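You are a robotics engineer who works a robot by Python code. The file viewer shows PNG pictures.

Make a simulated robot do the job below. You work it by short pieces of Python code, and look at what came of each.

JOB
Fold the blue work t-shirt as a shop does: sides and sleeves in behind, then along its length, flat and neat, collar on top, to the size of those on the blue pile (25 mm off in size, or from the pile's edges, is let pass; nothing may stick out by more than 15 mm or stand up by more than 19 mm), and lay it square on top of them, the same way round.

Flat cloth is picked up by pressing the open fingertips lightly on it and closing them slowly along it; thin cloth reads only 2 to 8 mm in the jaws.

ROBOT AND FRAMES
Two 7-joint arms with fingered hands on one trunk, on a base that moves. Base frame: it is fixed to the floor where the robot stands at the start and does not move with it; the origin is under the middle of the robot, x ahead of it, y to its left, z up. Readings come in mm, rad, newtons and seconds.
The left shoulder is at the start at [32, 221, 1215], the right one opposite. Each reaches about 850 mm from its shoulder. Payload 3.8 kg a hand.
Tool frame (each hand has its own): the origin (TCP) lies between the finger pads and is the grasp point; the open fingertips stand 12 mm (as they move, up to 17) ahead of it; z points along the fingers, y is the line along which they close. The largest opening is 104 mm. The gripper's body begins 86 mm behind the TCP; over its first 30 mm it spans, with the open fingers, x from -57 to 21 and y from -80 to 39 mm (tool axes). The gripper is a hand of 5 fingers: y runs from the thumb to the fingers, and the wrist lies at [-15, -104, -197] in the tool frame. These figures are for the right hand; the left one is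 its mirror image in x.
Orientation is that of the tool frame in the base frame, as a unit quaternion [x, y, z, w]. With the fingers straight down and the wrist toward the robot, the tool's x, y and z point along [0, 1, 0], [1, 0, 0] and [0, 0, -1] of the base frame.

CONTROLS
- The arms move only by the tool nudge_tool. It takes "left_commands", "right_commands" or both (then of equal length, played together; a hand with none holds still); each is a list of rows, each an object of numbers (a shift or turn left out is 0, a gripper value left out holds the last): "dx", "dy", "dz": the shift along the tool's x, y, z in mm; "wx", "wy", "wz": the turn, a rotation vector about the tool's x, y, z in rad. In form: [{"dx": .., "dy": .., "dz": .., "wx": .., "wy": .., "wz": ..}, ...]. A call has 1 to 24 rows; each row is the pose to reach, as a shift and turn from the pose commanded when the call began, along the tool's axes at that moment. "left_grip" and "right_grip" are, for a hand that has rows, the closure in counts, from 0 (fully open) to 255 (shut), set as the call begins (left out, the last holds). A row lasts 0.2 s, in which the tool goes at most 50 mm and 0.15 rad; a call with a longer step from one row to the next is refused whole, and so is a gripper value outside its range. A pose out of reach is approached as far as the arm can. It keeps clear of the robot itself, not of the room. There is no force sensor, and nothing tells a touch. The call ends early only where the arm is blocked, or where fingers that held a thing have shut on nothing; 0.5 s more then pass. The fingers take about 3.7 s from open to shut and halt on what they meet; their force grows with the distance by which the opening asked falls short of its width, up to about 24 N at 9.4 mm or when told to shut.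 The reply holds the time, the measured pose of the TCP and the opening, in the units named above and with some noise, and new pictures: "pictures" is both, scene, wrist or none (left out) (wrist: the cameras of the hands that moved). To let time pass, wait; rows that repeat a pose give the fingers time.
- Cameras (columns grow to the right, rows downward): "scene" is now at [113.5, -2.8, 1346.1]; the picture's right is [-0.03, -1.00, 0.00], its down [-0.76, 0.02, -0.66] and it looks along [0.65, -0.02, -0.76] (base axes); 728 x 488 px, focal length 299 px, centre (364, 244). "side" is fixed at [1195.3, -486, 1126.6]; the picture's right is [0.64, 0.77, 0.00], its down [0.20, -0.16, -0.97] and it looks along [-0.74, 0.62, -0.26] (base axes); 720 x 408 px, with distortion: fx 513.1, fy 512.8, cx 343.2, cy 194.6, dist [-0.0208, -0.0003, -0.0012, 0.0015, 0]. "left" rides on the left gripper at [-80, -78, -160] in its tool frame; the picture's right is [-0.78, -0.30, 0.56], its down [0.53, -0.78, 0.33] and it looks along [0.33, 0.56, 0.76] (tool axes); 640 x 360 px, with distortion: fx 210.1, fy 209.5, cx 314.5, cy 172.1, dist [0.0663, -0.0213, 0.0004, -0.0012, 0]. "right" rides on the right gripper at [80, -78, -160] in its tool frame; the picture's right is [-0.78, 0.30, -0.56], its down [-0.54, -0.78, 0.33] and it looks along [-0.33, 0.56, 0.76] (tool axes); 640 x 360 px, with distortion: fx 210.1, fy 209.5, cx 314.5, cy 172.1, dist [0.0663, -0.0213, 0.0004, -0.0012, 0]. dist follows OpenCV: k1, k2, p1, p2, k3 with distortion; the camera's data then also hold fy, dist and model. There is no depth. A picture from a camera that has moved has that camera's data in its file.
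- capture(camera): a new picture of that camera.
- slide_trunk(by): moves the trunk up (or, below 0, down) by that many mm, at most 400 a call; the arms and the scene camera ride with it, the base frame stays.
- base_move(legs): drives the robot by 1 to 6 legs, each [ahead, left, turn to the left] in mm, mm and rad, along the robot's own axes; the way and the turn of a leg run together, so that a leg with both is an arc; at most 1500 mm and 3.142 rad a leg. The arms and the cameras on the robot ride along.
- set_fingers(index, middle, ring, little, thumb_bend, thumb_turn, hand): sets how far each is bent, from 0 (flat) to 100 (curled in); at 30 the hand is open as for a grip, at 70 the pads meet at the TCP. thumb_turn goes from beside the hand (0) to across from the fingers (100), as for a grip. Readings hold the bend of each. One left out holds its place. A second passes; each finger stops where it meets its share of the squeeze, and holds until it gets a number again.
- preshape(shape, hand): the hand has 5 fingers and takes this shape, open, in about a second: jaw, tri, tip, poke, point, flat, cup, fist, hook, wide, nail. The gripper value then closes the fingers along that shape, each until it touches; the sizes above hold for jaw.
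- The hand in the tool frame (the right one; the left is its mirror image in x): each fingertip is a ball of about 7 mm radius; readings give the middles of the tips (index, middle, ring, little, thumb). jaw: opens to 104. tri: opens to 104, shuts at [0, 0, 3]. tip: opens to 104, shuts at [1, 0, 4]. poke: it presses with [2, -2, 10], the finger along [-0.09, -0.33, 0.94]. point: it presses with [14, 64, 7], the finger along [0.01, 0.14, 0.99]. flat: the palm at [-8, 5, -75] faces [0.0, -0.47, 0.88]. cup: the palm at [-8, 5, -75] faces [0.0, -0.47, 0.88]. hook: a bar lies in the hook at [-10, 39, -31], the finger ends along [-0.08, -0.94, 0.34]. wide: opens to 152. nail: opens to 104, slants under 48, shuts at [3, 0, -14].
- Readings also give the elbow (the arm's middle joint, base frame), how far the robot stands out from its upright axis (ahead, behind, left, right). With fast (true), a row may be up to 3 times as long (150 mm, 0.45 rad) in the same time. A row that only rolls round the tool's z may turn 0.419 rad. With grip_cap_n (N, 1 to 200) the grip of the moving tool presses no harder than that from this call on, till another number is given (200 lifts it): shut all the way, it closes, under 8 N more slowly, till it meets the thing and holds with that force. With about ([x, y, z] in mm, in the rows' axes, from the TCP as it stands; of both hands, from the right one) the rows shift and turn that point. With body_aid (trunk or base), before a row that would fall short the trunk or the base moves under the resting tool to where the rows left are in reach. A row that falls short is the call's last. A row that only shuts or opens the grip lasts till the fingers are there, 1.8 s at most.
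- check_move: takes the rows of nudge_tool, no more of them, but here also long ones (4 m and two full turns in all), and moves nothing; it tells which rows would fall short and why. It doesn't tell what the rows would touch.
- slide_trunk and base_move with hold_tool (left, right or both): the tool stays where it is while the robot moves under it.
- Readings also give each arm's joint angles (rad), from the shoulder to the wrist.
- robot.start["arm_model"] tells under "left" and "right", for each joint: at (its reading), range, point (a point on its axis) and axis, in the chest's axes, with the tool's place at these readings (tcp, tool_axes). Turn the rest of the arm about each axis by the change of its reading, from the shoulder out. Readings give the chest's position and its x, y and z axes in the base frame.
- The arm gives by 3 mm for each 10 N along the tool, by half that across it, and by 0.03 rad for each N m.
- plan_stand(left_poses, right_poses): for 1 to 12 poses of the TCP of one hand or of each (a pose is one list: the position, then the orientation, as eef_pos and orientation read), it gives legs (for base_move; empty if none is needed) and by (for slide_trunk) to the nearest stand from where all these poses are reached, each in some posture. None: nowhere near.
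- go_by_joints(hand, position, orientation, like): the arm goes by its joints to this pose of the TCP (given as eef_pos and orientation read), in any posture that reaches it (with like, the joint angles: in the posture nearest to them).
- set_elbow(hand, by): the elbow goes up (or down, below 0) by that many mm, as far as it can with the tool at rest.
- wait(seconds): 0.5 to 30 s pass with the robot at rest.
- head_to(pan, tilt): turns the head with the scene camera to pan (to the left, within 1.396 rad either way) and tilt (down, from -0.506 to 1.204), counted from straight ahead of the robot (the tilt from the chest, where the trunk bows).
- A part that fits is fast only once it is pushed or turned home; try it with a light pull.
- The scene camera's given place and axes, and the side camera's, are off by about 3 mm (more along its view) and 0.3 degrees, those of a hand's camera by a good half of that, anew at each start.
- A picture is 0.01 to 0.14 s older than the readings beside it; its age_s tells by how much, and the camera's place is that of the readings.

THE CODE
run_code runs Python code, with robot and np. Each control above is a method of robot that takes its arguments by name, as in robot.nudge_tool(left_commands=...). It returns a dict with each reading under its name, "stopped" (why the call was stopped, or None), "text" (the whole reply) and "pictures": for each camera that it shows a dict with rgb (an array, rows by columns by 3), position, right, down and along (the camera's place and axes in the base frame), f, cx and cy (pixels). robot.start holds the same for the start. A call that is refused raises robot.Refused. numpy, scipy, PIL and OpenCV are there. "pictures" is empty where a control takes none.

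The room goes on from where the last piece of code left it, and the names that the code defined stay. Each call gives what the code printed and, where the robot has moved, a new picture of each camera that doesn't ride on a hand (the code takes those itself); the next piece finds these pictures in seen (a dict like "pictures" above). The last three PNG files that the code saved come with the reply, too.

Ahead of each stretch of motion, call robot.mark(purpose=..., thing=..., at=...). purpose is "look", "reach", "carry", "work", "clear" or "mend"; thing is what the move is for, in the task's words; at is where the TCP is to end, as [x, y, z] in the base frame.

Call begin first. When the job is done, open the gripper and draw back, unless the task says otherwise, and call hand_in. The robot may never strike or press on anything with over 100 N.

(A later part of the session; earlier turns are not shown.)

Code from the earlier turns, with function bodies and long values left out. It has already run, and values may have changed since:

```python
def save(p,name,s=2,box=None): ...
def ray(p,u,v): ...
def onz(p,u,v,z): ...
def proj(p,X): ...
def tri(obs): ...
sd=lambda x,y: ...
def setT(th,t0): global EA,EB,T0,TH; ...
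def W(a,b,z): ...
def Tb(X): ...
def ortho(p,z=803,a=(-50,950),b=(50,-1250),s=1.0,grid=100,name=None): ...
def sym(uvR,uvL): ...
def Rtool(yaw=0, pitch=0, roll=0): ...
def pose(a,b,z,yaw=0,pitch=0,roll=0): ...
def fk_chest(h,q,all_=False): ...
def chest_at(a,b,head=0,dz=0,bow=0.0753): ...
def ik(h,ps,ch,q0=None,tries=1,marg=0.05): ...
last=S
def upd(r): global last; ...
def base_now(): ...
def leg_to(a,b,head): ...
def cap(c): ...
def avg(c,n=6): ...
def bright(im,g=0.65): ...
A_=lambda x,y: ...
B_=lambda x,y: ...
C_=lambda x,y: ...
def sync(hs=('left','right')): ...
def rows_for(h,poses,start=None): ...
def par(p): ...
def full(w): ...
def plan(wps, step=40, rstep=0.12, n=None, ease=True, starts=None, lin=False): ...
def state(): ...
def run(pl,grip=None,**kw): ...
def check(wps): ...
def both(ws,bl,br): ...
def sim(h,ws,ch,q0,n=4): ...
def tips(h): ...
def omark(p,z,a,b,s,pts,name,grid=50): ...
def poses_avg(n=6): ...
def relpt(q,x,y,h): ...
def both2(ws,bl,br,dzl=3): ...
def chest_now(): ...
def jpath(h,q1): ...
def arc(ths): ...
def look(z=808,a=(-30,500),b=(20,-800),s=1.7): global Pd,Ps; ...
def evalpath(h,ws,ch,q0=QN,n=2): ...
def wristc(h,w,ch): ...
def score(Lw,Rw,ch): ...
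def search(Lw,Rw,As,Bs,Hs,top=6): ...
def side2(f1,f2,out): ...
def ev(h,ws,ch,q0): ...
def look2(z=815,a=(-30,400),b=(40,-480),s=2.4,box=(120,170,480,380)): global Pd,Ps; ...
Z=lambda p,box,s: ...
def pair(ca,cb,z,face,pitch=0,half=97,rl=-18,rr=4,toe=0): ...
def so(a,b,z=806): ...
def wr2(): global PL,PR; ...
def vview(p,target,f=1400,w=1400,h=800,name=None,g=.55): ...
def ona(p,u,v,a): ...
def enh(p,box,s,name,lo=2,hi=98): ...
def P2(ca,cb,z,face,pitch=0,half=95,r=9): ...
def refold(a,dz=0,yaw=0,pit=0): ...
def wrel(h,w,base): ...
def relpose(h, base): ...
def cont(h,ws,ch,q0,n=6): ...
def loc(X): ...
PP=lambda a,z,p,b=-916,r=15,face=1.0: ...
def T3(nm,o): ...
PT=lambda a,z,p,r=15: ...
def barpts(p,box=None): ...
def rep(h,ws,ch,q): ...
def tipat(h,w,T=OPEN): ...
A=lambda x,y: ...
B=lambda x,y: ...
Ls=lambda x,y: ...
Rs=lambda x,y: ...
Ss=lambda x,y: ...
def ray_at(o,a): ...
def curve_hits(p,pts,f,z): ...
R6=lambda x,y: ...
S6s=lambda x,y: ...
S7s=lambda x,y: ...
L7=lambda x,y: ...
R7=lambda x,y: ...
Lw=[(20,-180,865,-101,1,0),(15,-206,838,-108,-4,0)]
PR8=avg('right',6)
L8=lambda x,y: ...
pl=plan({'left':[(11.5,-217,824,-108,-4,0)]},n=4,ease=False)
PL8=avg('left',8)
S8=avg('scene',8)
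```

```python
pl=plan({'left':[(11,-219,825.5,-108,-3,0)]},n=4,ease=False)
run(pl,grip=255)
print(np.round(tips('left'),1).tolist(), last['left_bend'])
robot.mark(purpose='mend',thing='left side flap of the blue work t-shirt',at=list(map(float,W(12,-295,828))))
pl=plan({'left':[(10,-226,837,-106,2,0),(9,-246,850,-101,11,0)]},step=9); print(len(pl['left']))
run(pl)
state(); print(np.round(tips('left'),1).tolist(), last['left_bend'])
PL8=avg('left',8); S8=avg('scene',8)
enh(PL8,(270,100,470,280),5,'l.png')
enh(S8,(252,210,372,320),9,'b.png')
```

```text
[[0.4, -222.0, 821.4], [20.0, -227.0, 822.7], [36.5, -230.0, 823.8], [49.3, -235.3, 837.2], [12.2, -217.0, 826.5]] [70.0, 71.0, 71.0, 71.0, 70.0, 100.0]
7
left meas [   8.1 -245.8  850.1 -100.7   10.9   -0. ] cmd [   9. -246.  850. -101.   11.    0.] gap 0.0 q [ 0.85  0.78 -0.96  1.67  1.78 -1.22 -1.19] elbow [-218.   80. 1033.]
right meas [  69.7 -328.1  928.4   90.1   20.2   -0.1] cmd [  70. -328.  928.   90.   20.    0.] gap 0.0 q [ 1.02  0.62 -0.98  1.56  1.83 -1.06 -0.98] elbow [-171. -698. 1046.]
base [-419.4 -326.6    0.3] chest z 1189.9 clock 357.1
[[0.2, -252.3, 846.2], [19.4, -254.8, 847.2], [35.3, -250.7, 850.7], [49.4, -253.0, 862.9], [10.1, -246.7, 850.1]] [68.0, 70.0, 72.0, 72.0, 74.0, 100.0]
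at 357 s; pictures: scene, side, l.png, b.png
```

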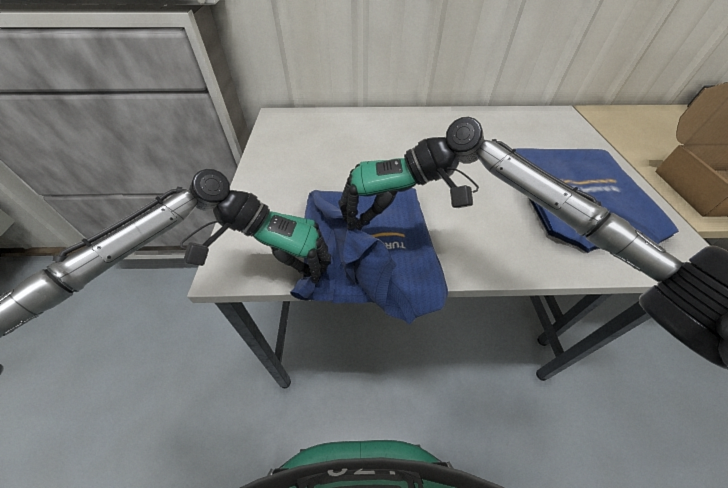

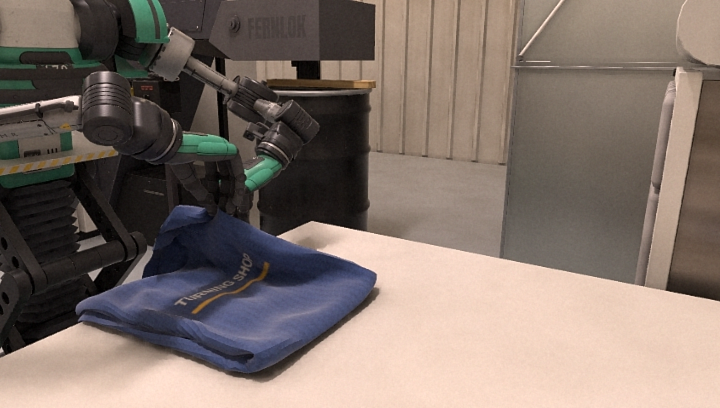

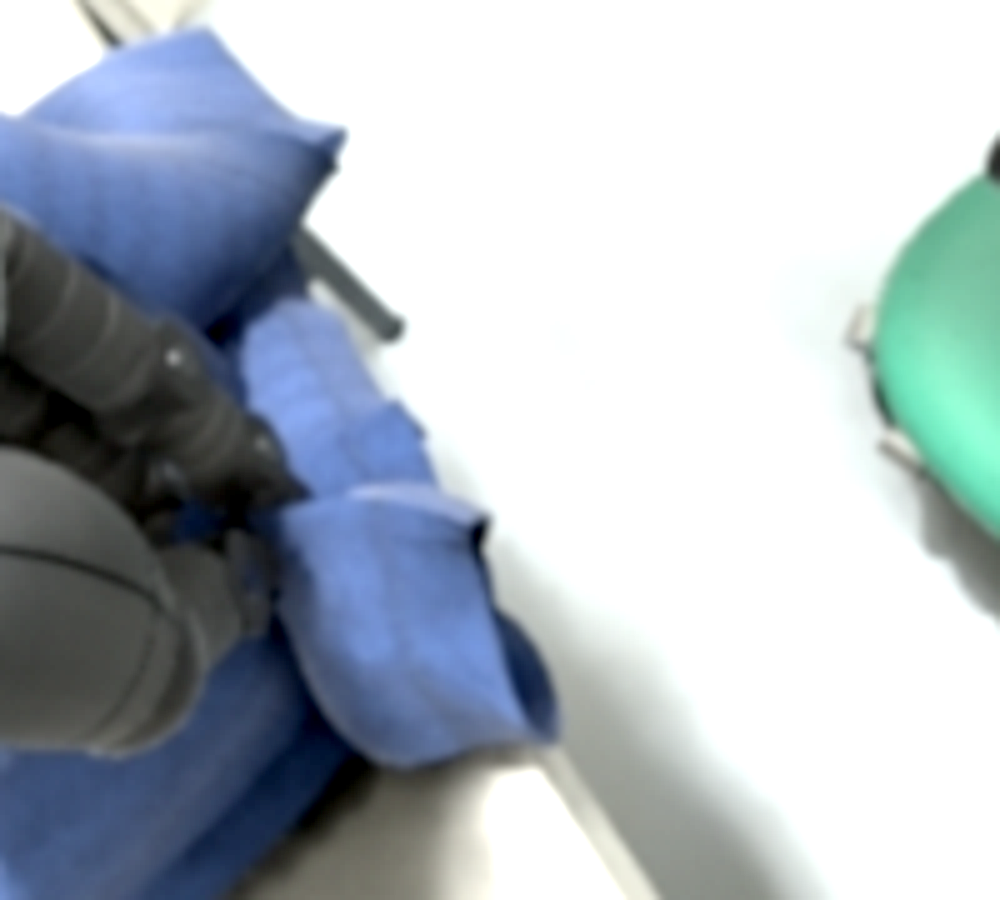

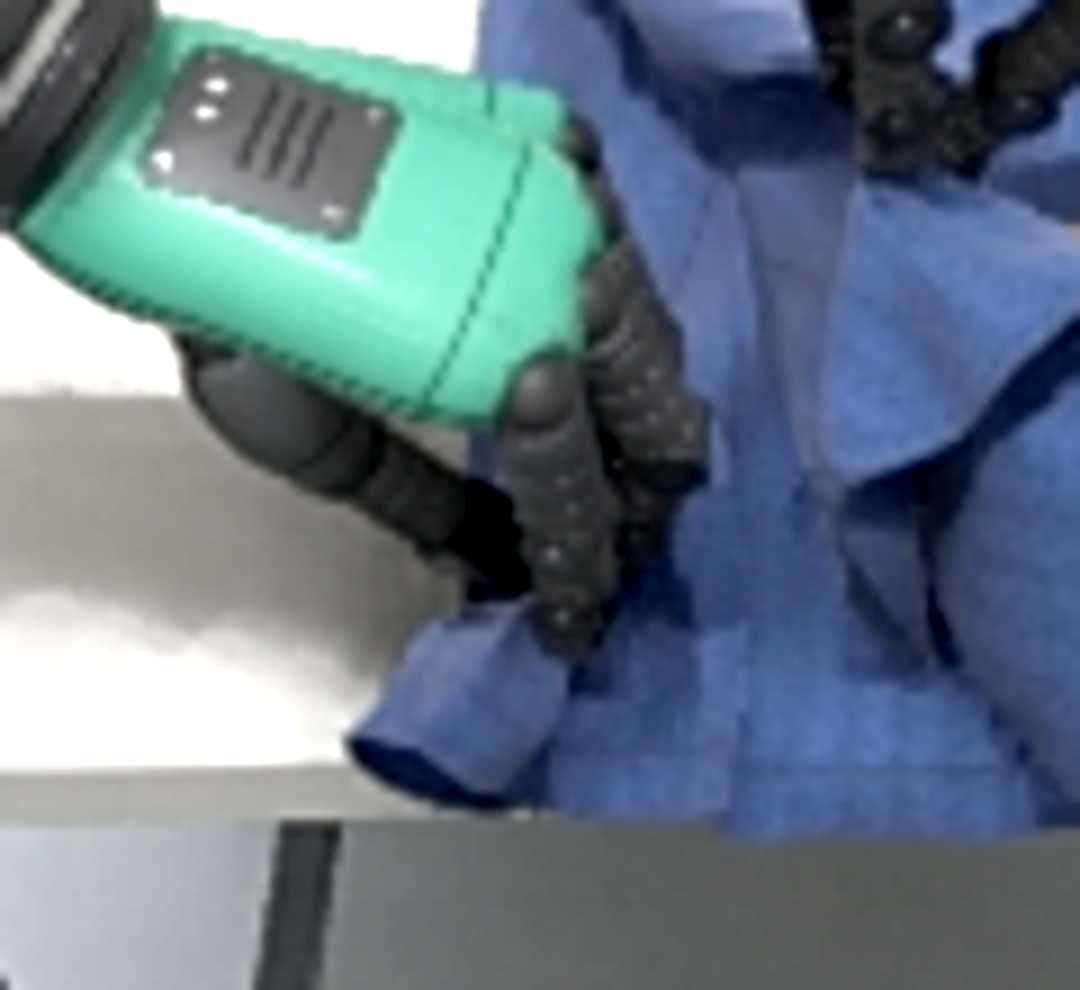

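```python
pl=plan({'left':[(17,-266,847,-94,17,0),(24,-273,835,-90,20,0),(25,-268,826,-88,20,0)]},step=8); print(len(pl['left']))
run(pl)
state(); print(np.round(tips('left'),1).tolist(), last['left_bend'])
PL8=avg('left',8); S8=avg('scene',8); PR8=avg('right',6)
enh(PL8,(230,100,470,330),4.5,'l.png')
enh(S8,(262,180,392,320),7.5,'b.png')
enh(PR8,(190,100,400,280),5,'r.png')
```

```text
8
left meas [  24.9 -267.8  825.4  -87.9   20.     0.3] cmd [  25. -268.  826.  -88.   20.    0.] gap 0.0 q [ 0.7   0.76 -0.89  1.64  1.82 -0.97 -1.2 ] elbow [-241.   78. 1009.]
right meas [  69.6 -328.2  928.4   90.1   20.2   -0.1] cmd [  70. -328.  928.   90.   20.    0.] gap 0.0 q [ 1.02  0.62 -0.98  1.56  1.83 -1.06 -0.98] elbow [-171. -698. 1046.]
base [-419.4 -326.6    0.3] chest z 1190.0 clock 359.2
[[18.6, -276.3, 822.8], [37.8, -274.3, 823.7], [52.4, -266.4, 826.0], [66.6, -263.6, 838.2], [26.6, -267.8, 825.4]] [68.0, 70.0, 72.0, 72.0, 74.0, 100.0]
at 360 s; pictures: scene, side, l.png, b.png, r.png
```

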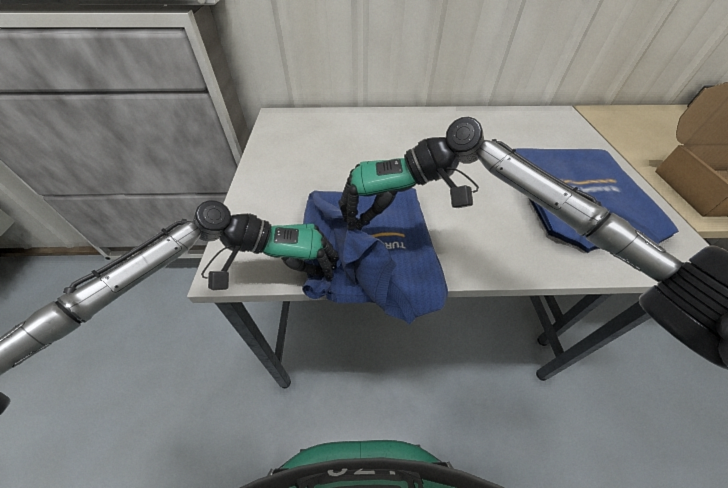

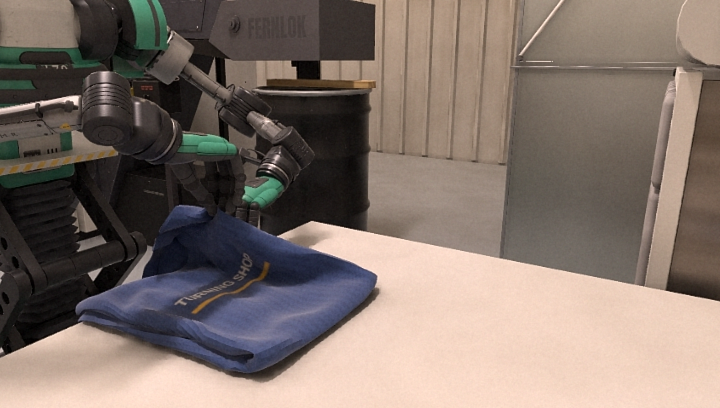

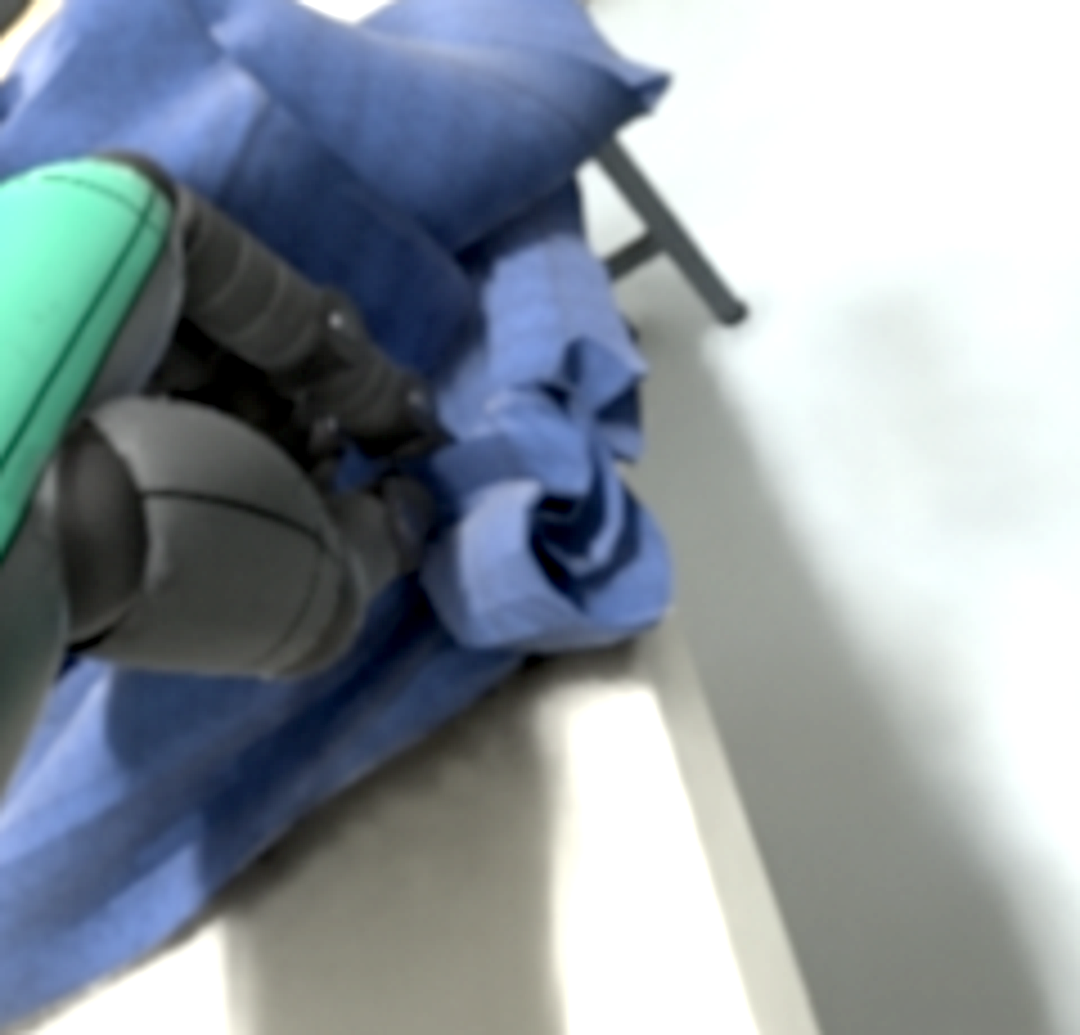

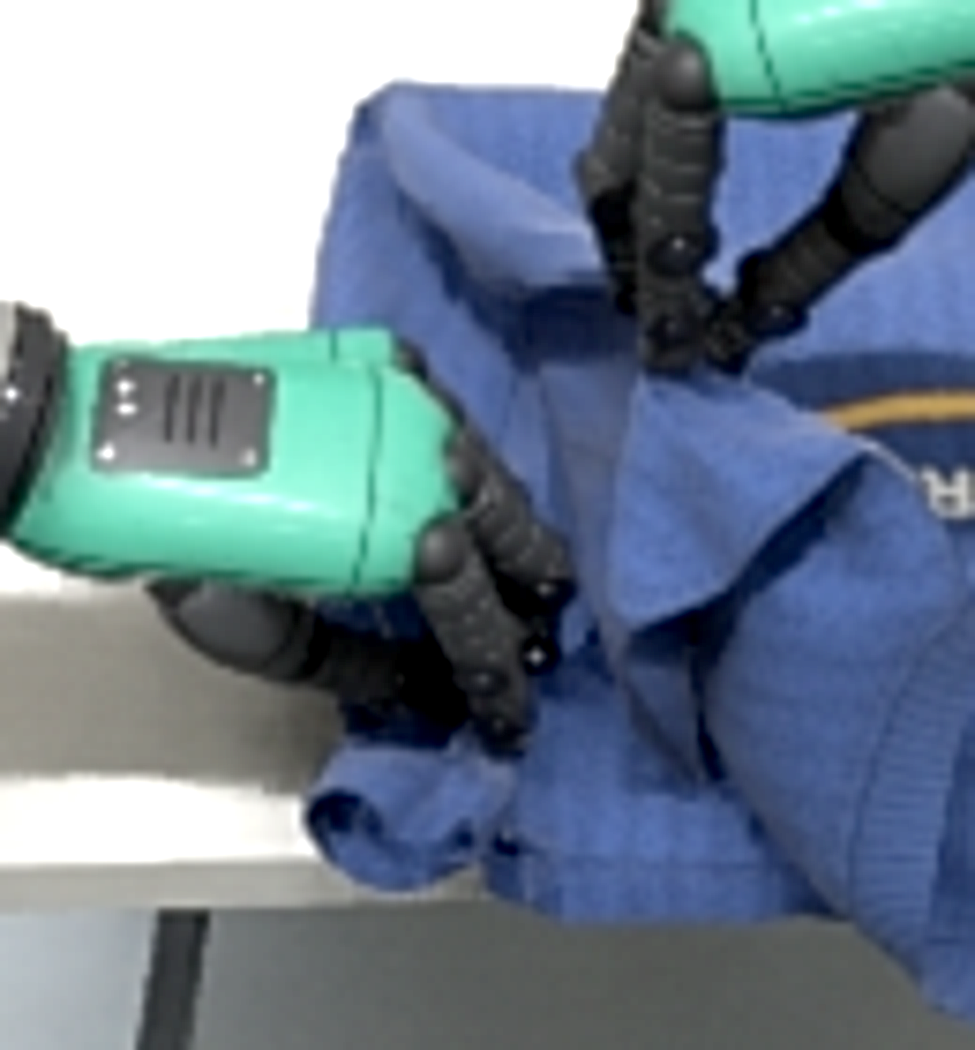

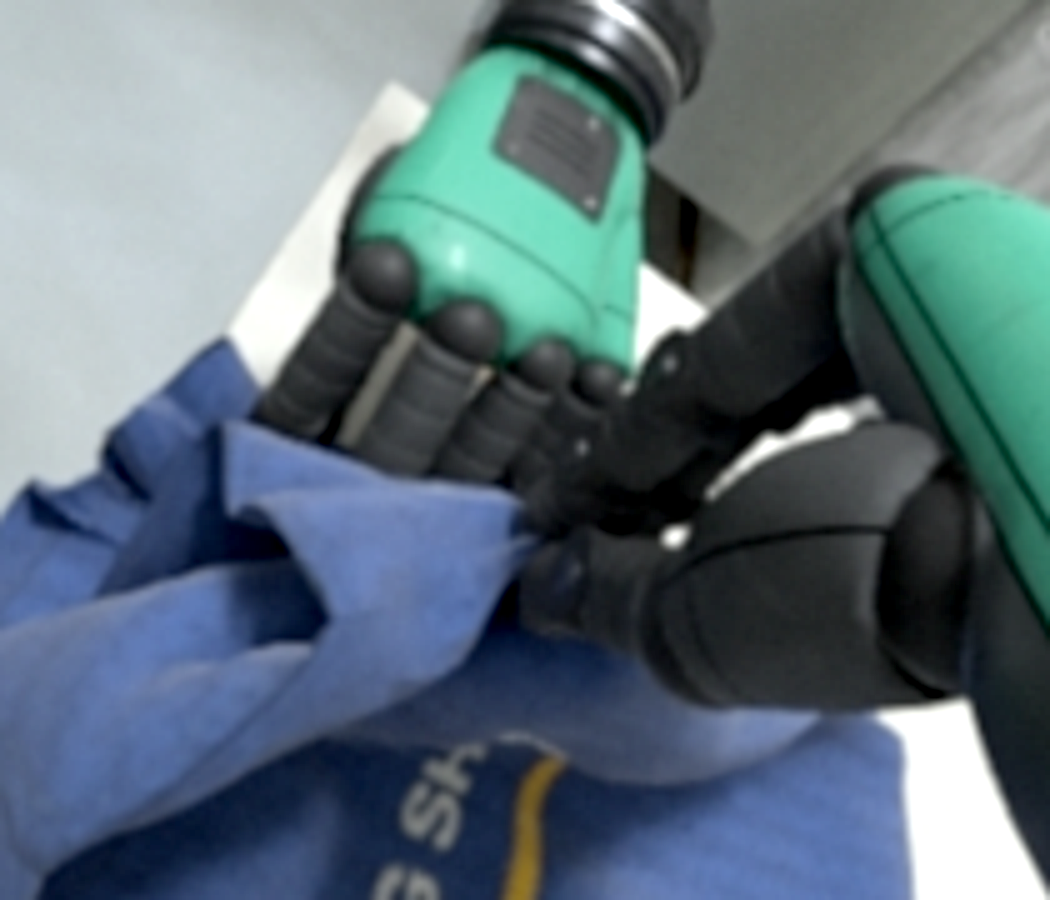

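```python
robot.mark(purpose='mend',thing='left side flap of the blue work t-shirt',at=list(map(float,W(14,-228,858))))
pl=plan({'left':[(22,-260,842,-91,16,0),(14,-230,858,-98,6,0)]},step=9); print(len(pl['left']))
run(pl)
state(); print(np.round(tips('left'),1).tolist(), last['left_bend'])
PL8=avg('left',8); S8=avg('scene',8); PR8=avg('right',6)
enh(PL8,(230,100,470,330),4.5,'l.png')
enh(S8,(262,200,392,320),8,'b.png')
enh(PR8,(190,100,400,280),5,'r.png')
```

```text
8
left meas [  13.2 -229.2  857.   -97.9    5.7   -0. ] cmd [  14. -230.  858.  -98.    6.    0.] gap 0.0 q [ 0.89  0.82 -0.98  1.72  1.72 -1.21 -1.09] elbow [-218.   91. 1045.]
right meas [  69.7 -328.1  928.3   90.1   20.2   -0.1] cmd [  70. -328.  928.   90.   20.    0.] gap 0.0 q [ 1.02  0.62 -0.98  1.57  1.83 -1.06 -0.98] elbow [-171. -698. 1045.]
base [-419.4 -326.6    0.3] chest z 1188.7 clock 361.6
[[5.7, -235.6, 852.4], [24.9, -237.3, 853.5], [40.6, -232.7, 857.6], [54.7, -235.5, 869.8], [15.1, -230.7, 857.0]] [68.0, 70.0, 72.0, 72.0, 74.0, 100.0]
at 362 s; pictures: scene, side, l.png, b.png, r.png
```

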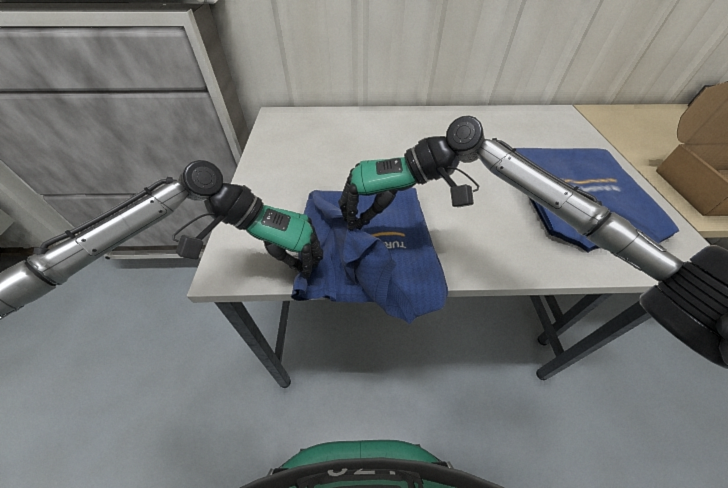

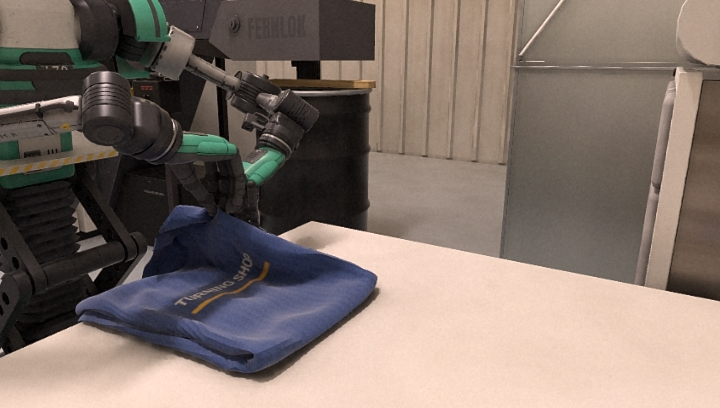

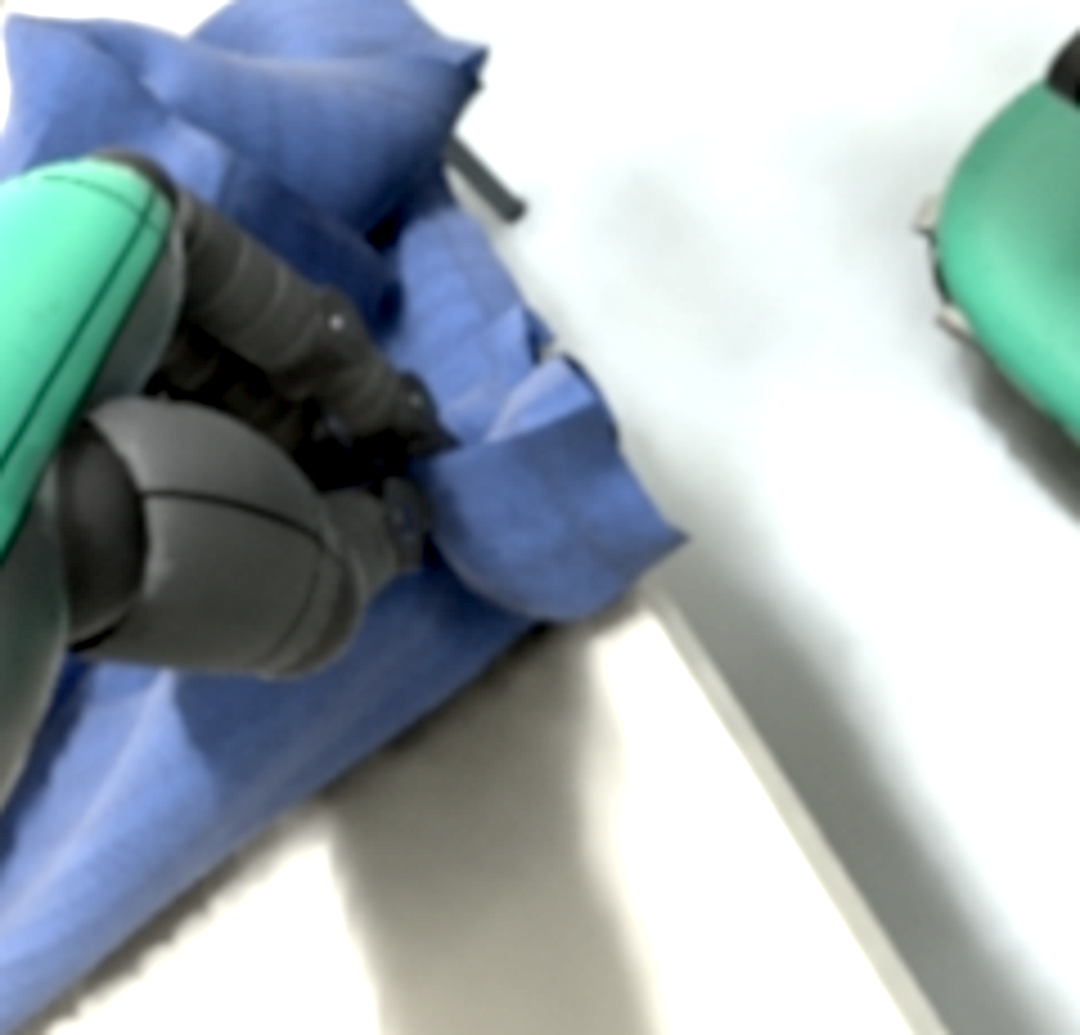

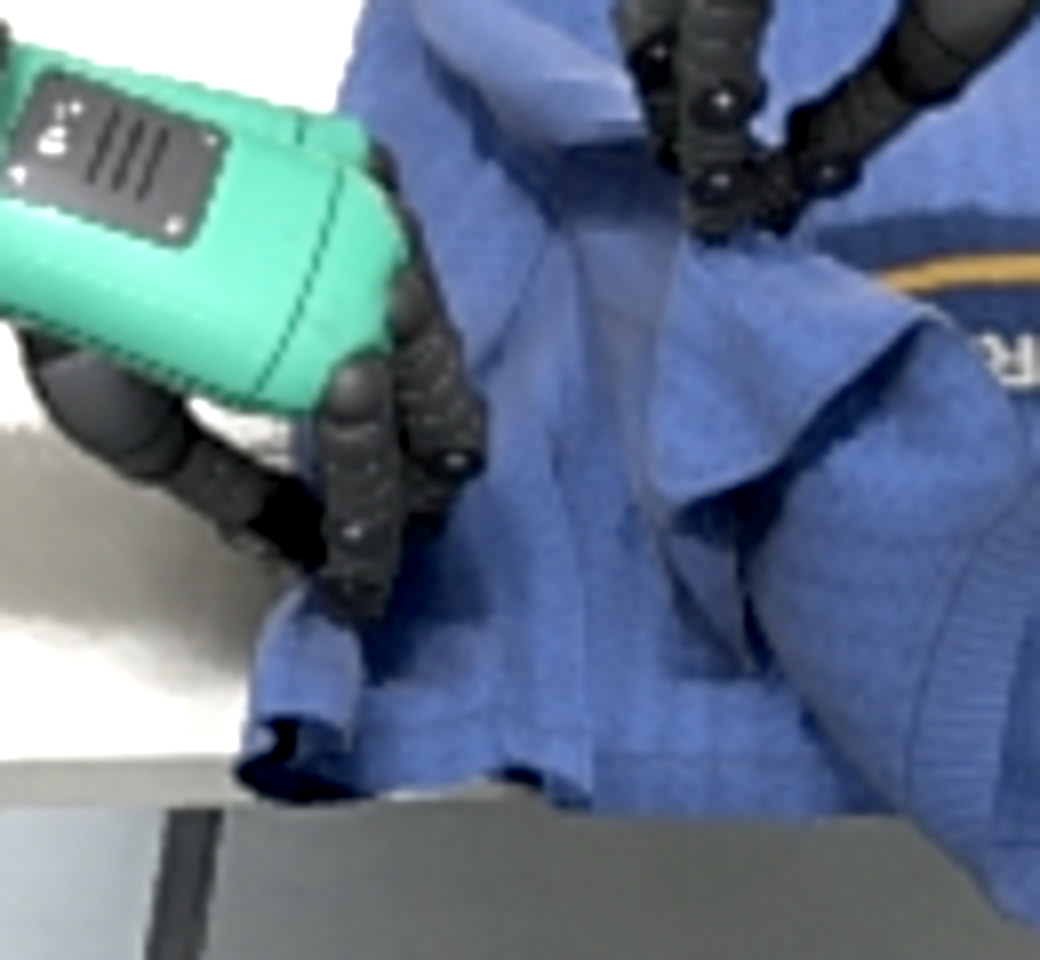

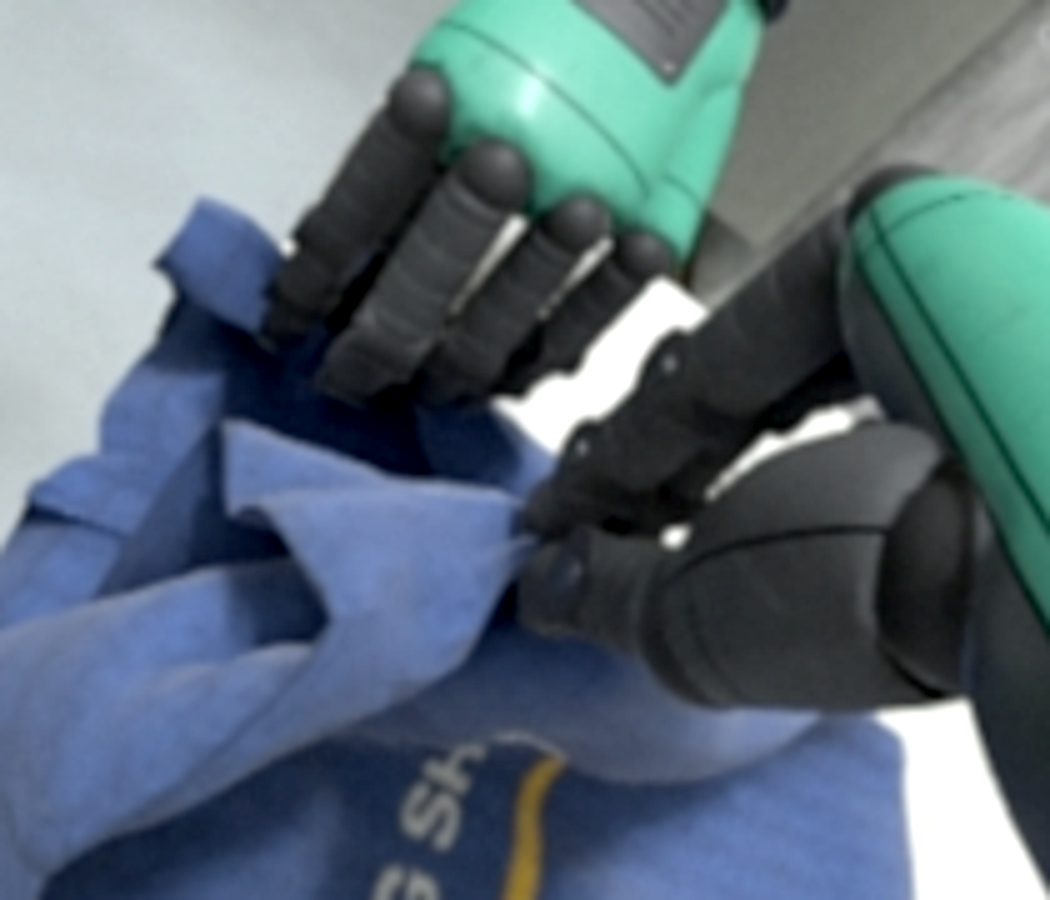

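```python
pl=plan({'left':[(12,-205,853,-100,0,0),(11,-186,842,-102,-5,0)]},step=8); print(len(pl['left']))
run(pl)
state(); print(np.round(tips('left'),1).tolist(), last['left_bend'])
PL8=avg('left',8); S8=avg('scene',8); PR8=avg('right',6)
enh(PL8,(230,100,470,330),4.5,'l.png')
enh(S8,(252,200,382,320),8,'b.png')
enh(PR8,(190,100,400,280),5,'r.png')
```

```text
8
left meas [  10.6 -185.9  841.2 -102.    -5.1   -0.1] cmd [  11. -186.  842. -102.   -5.    0.] gap 0.0 q [ 0.94  0.86 -1.03  1.73  1.6  -1.31 -1.1 ] elbow [-217.   97. 1056.]
right meas [  69.7 -328.1  928.3   90.1   20.2   -0.1] cmd [  70. -328.  928.   90.   20.    0.] gap 0.0 q [ 1.02  0.62 -0.98  1.57  1.83 -1.06 -0.98] elbow [-172. -699. 1045.]
base [-419.4 -326.6    0.3] chest z 1188.7 clock 363.8
[[2.8, -190.8, 835.3], [22.3, -194.6, 836.0], [37.6, -191.5, 841.8], [51.0, -197.5, 853.6], [12.4, -187.5, 841.0]] [68.0, 70.0, 72.0, 72.0, 75.0, 100.0]
at 364 s; pictures: scene, side, l.png, b.png, r.png
```

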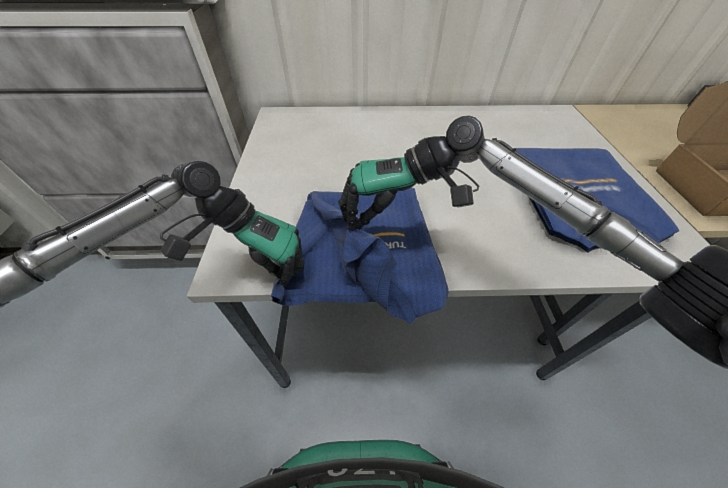

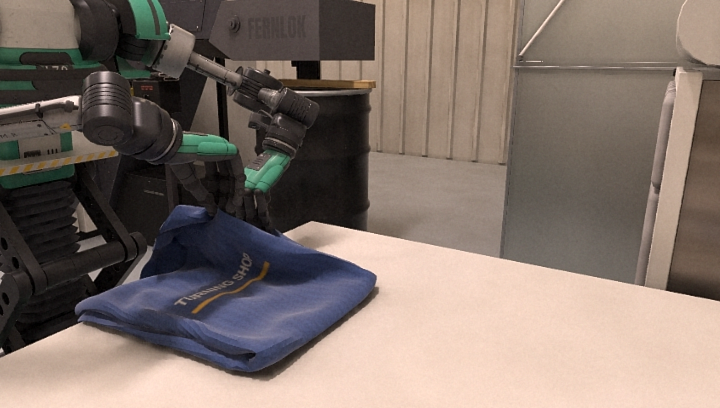

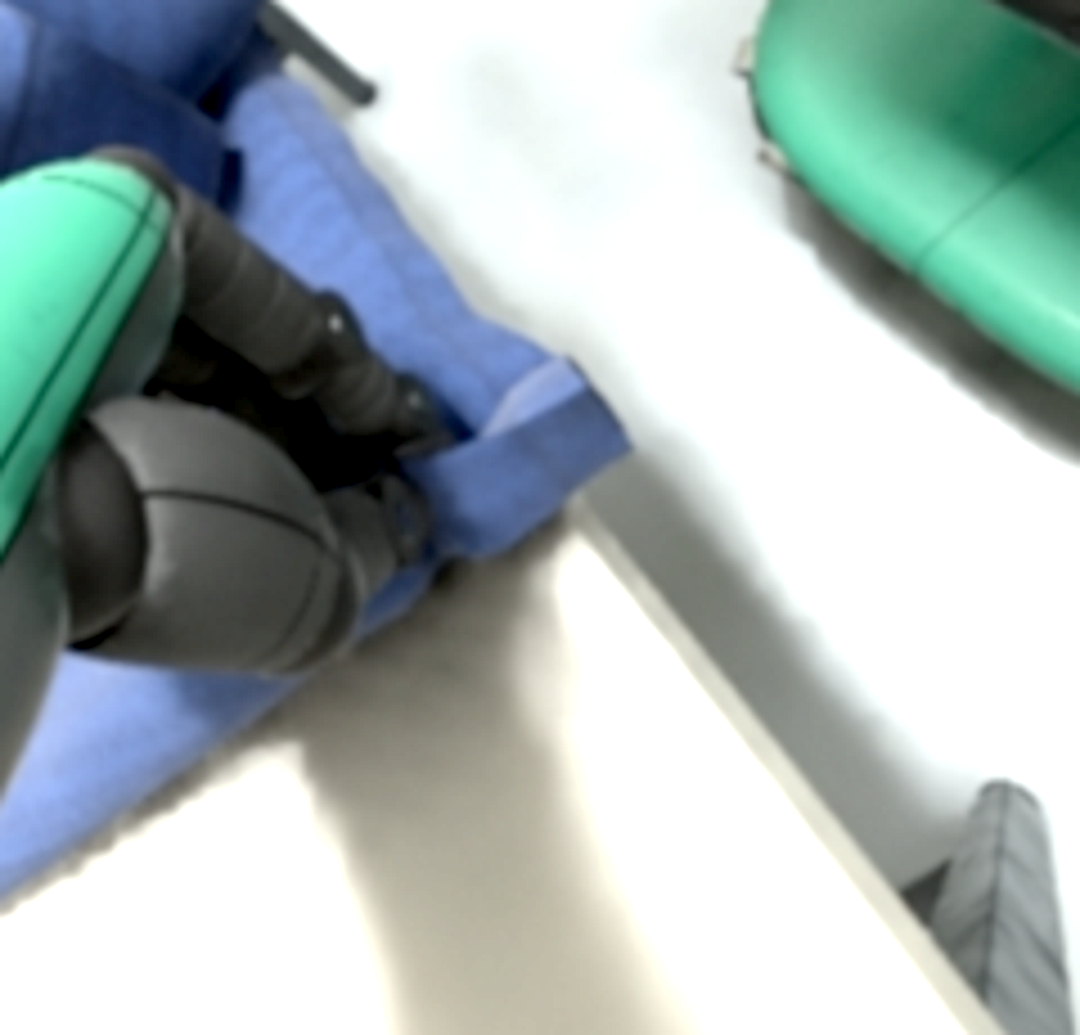

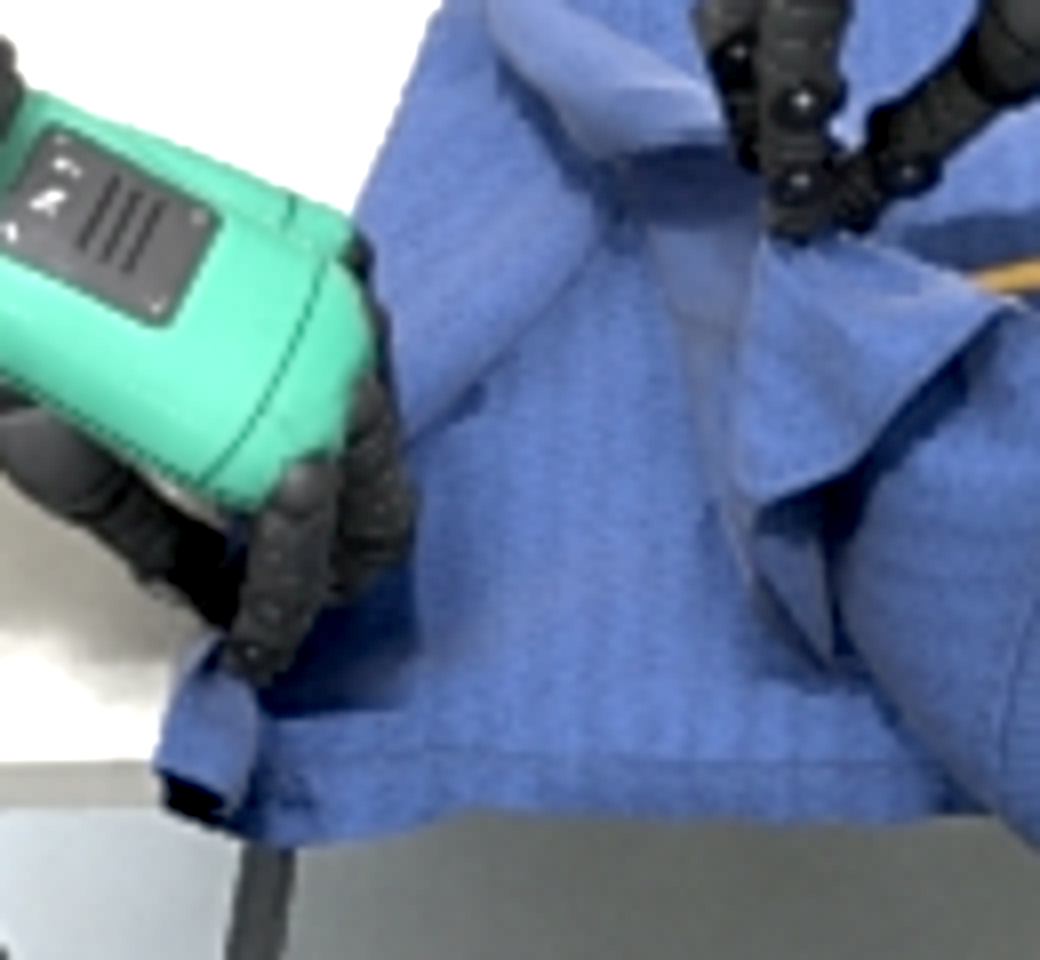

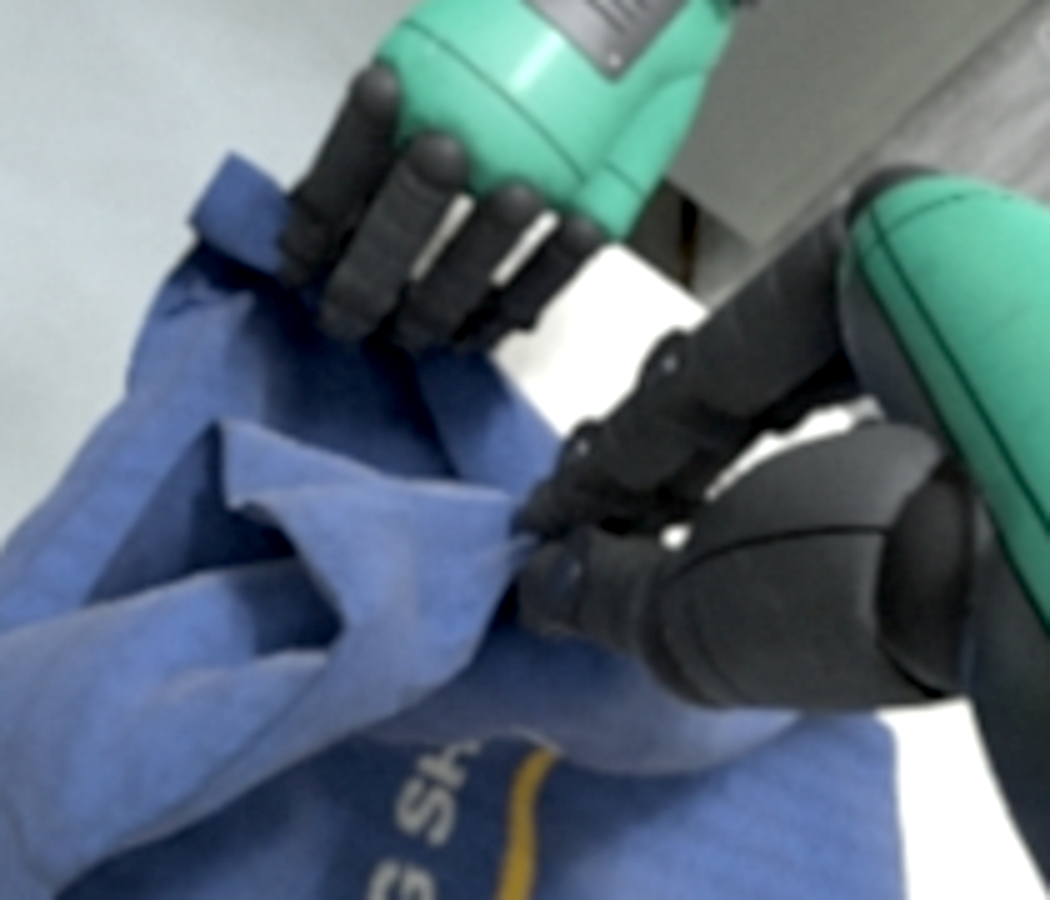

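```python
robot.mark(purpose='mend',thing='left side flap of the blue work t-shirt',at=list(map(float,W(23,-231,827))))
pl=plan({'left':[(15,-207,845,-98,-1,0),(21,-226,838,-93,4,0),(23,-230,828,-91,6,0)]},step=7); print(len(pl['left']))
run(pl)
state(); print(np.round(tips('left'),1).tolist(), last['left_bend'])
PL8=avg('left',8); S8=avg('scene',8); PR8=avg('right',6)
enh(PL8,(230,100,470,330),4.5,'l.png')
enh(S8,(252,200,382,320),8,'b.png')
enh(PR8,(190,100,400,280),5,'r.png')
```

```text
10
left meas [  22.5 -229.5  828.   -90.9    5.9    0.1] cmd [  23. -230.  828.  -91.    6.    0.] gap 0.0 q [ 0.83  0.82 -0.98  1.7   1.65 -1.1  -1.03] elbow [-226.   89. 1034.]
right meas [  69.6 -328.1  928.4   90.1   20.2   -0.1] cmd [  70. -328.  928.   90.   20.    0.] gap 0.0 q [ 1.02  0.62 -0.98  1.57  1.83 -1.06 -0.98] elbow [-172. -699. 1045.]
base [-419.4 -326.6    0.3] chest z 1188.8 clock 366.2
[[15.8, -236.8, 823.4], [36.0, -236.1, 824.4], [50.1, -229.6, 828.6], [64.3, -230.6, 840.9], [24.6, -230.7, 828.0]] [68.0, 70.0, 72.0, 72.0, 75.0, 100.0]
at 366 s; pictures: scene, side, l.png, b.png, r.png
```

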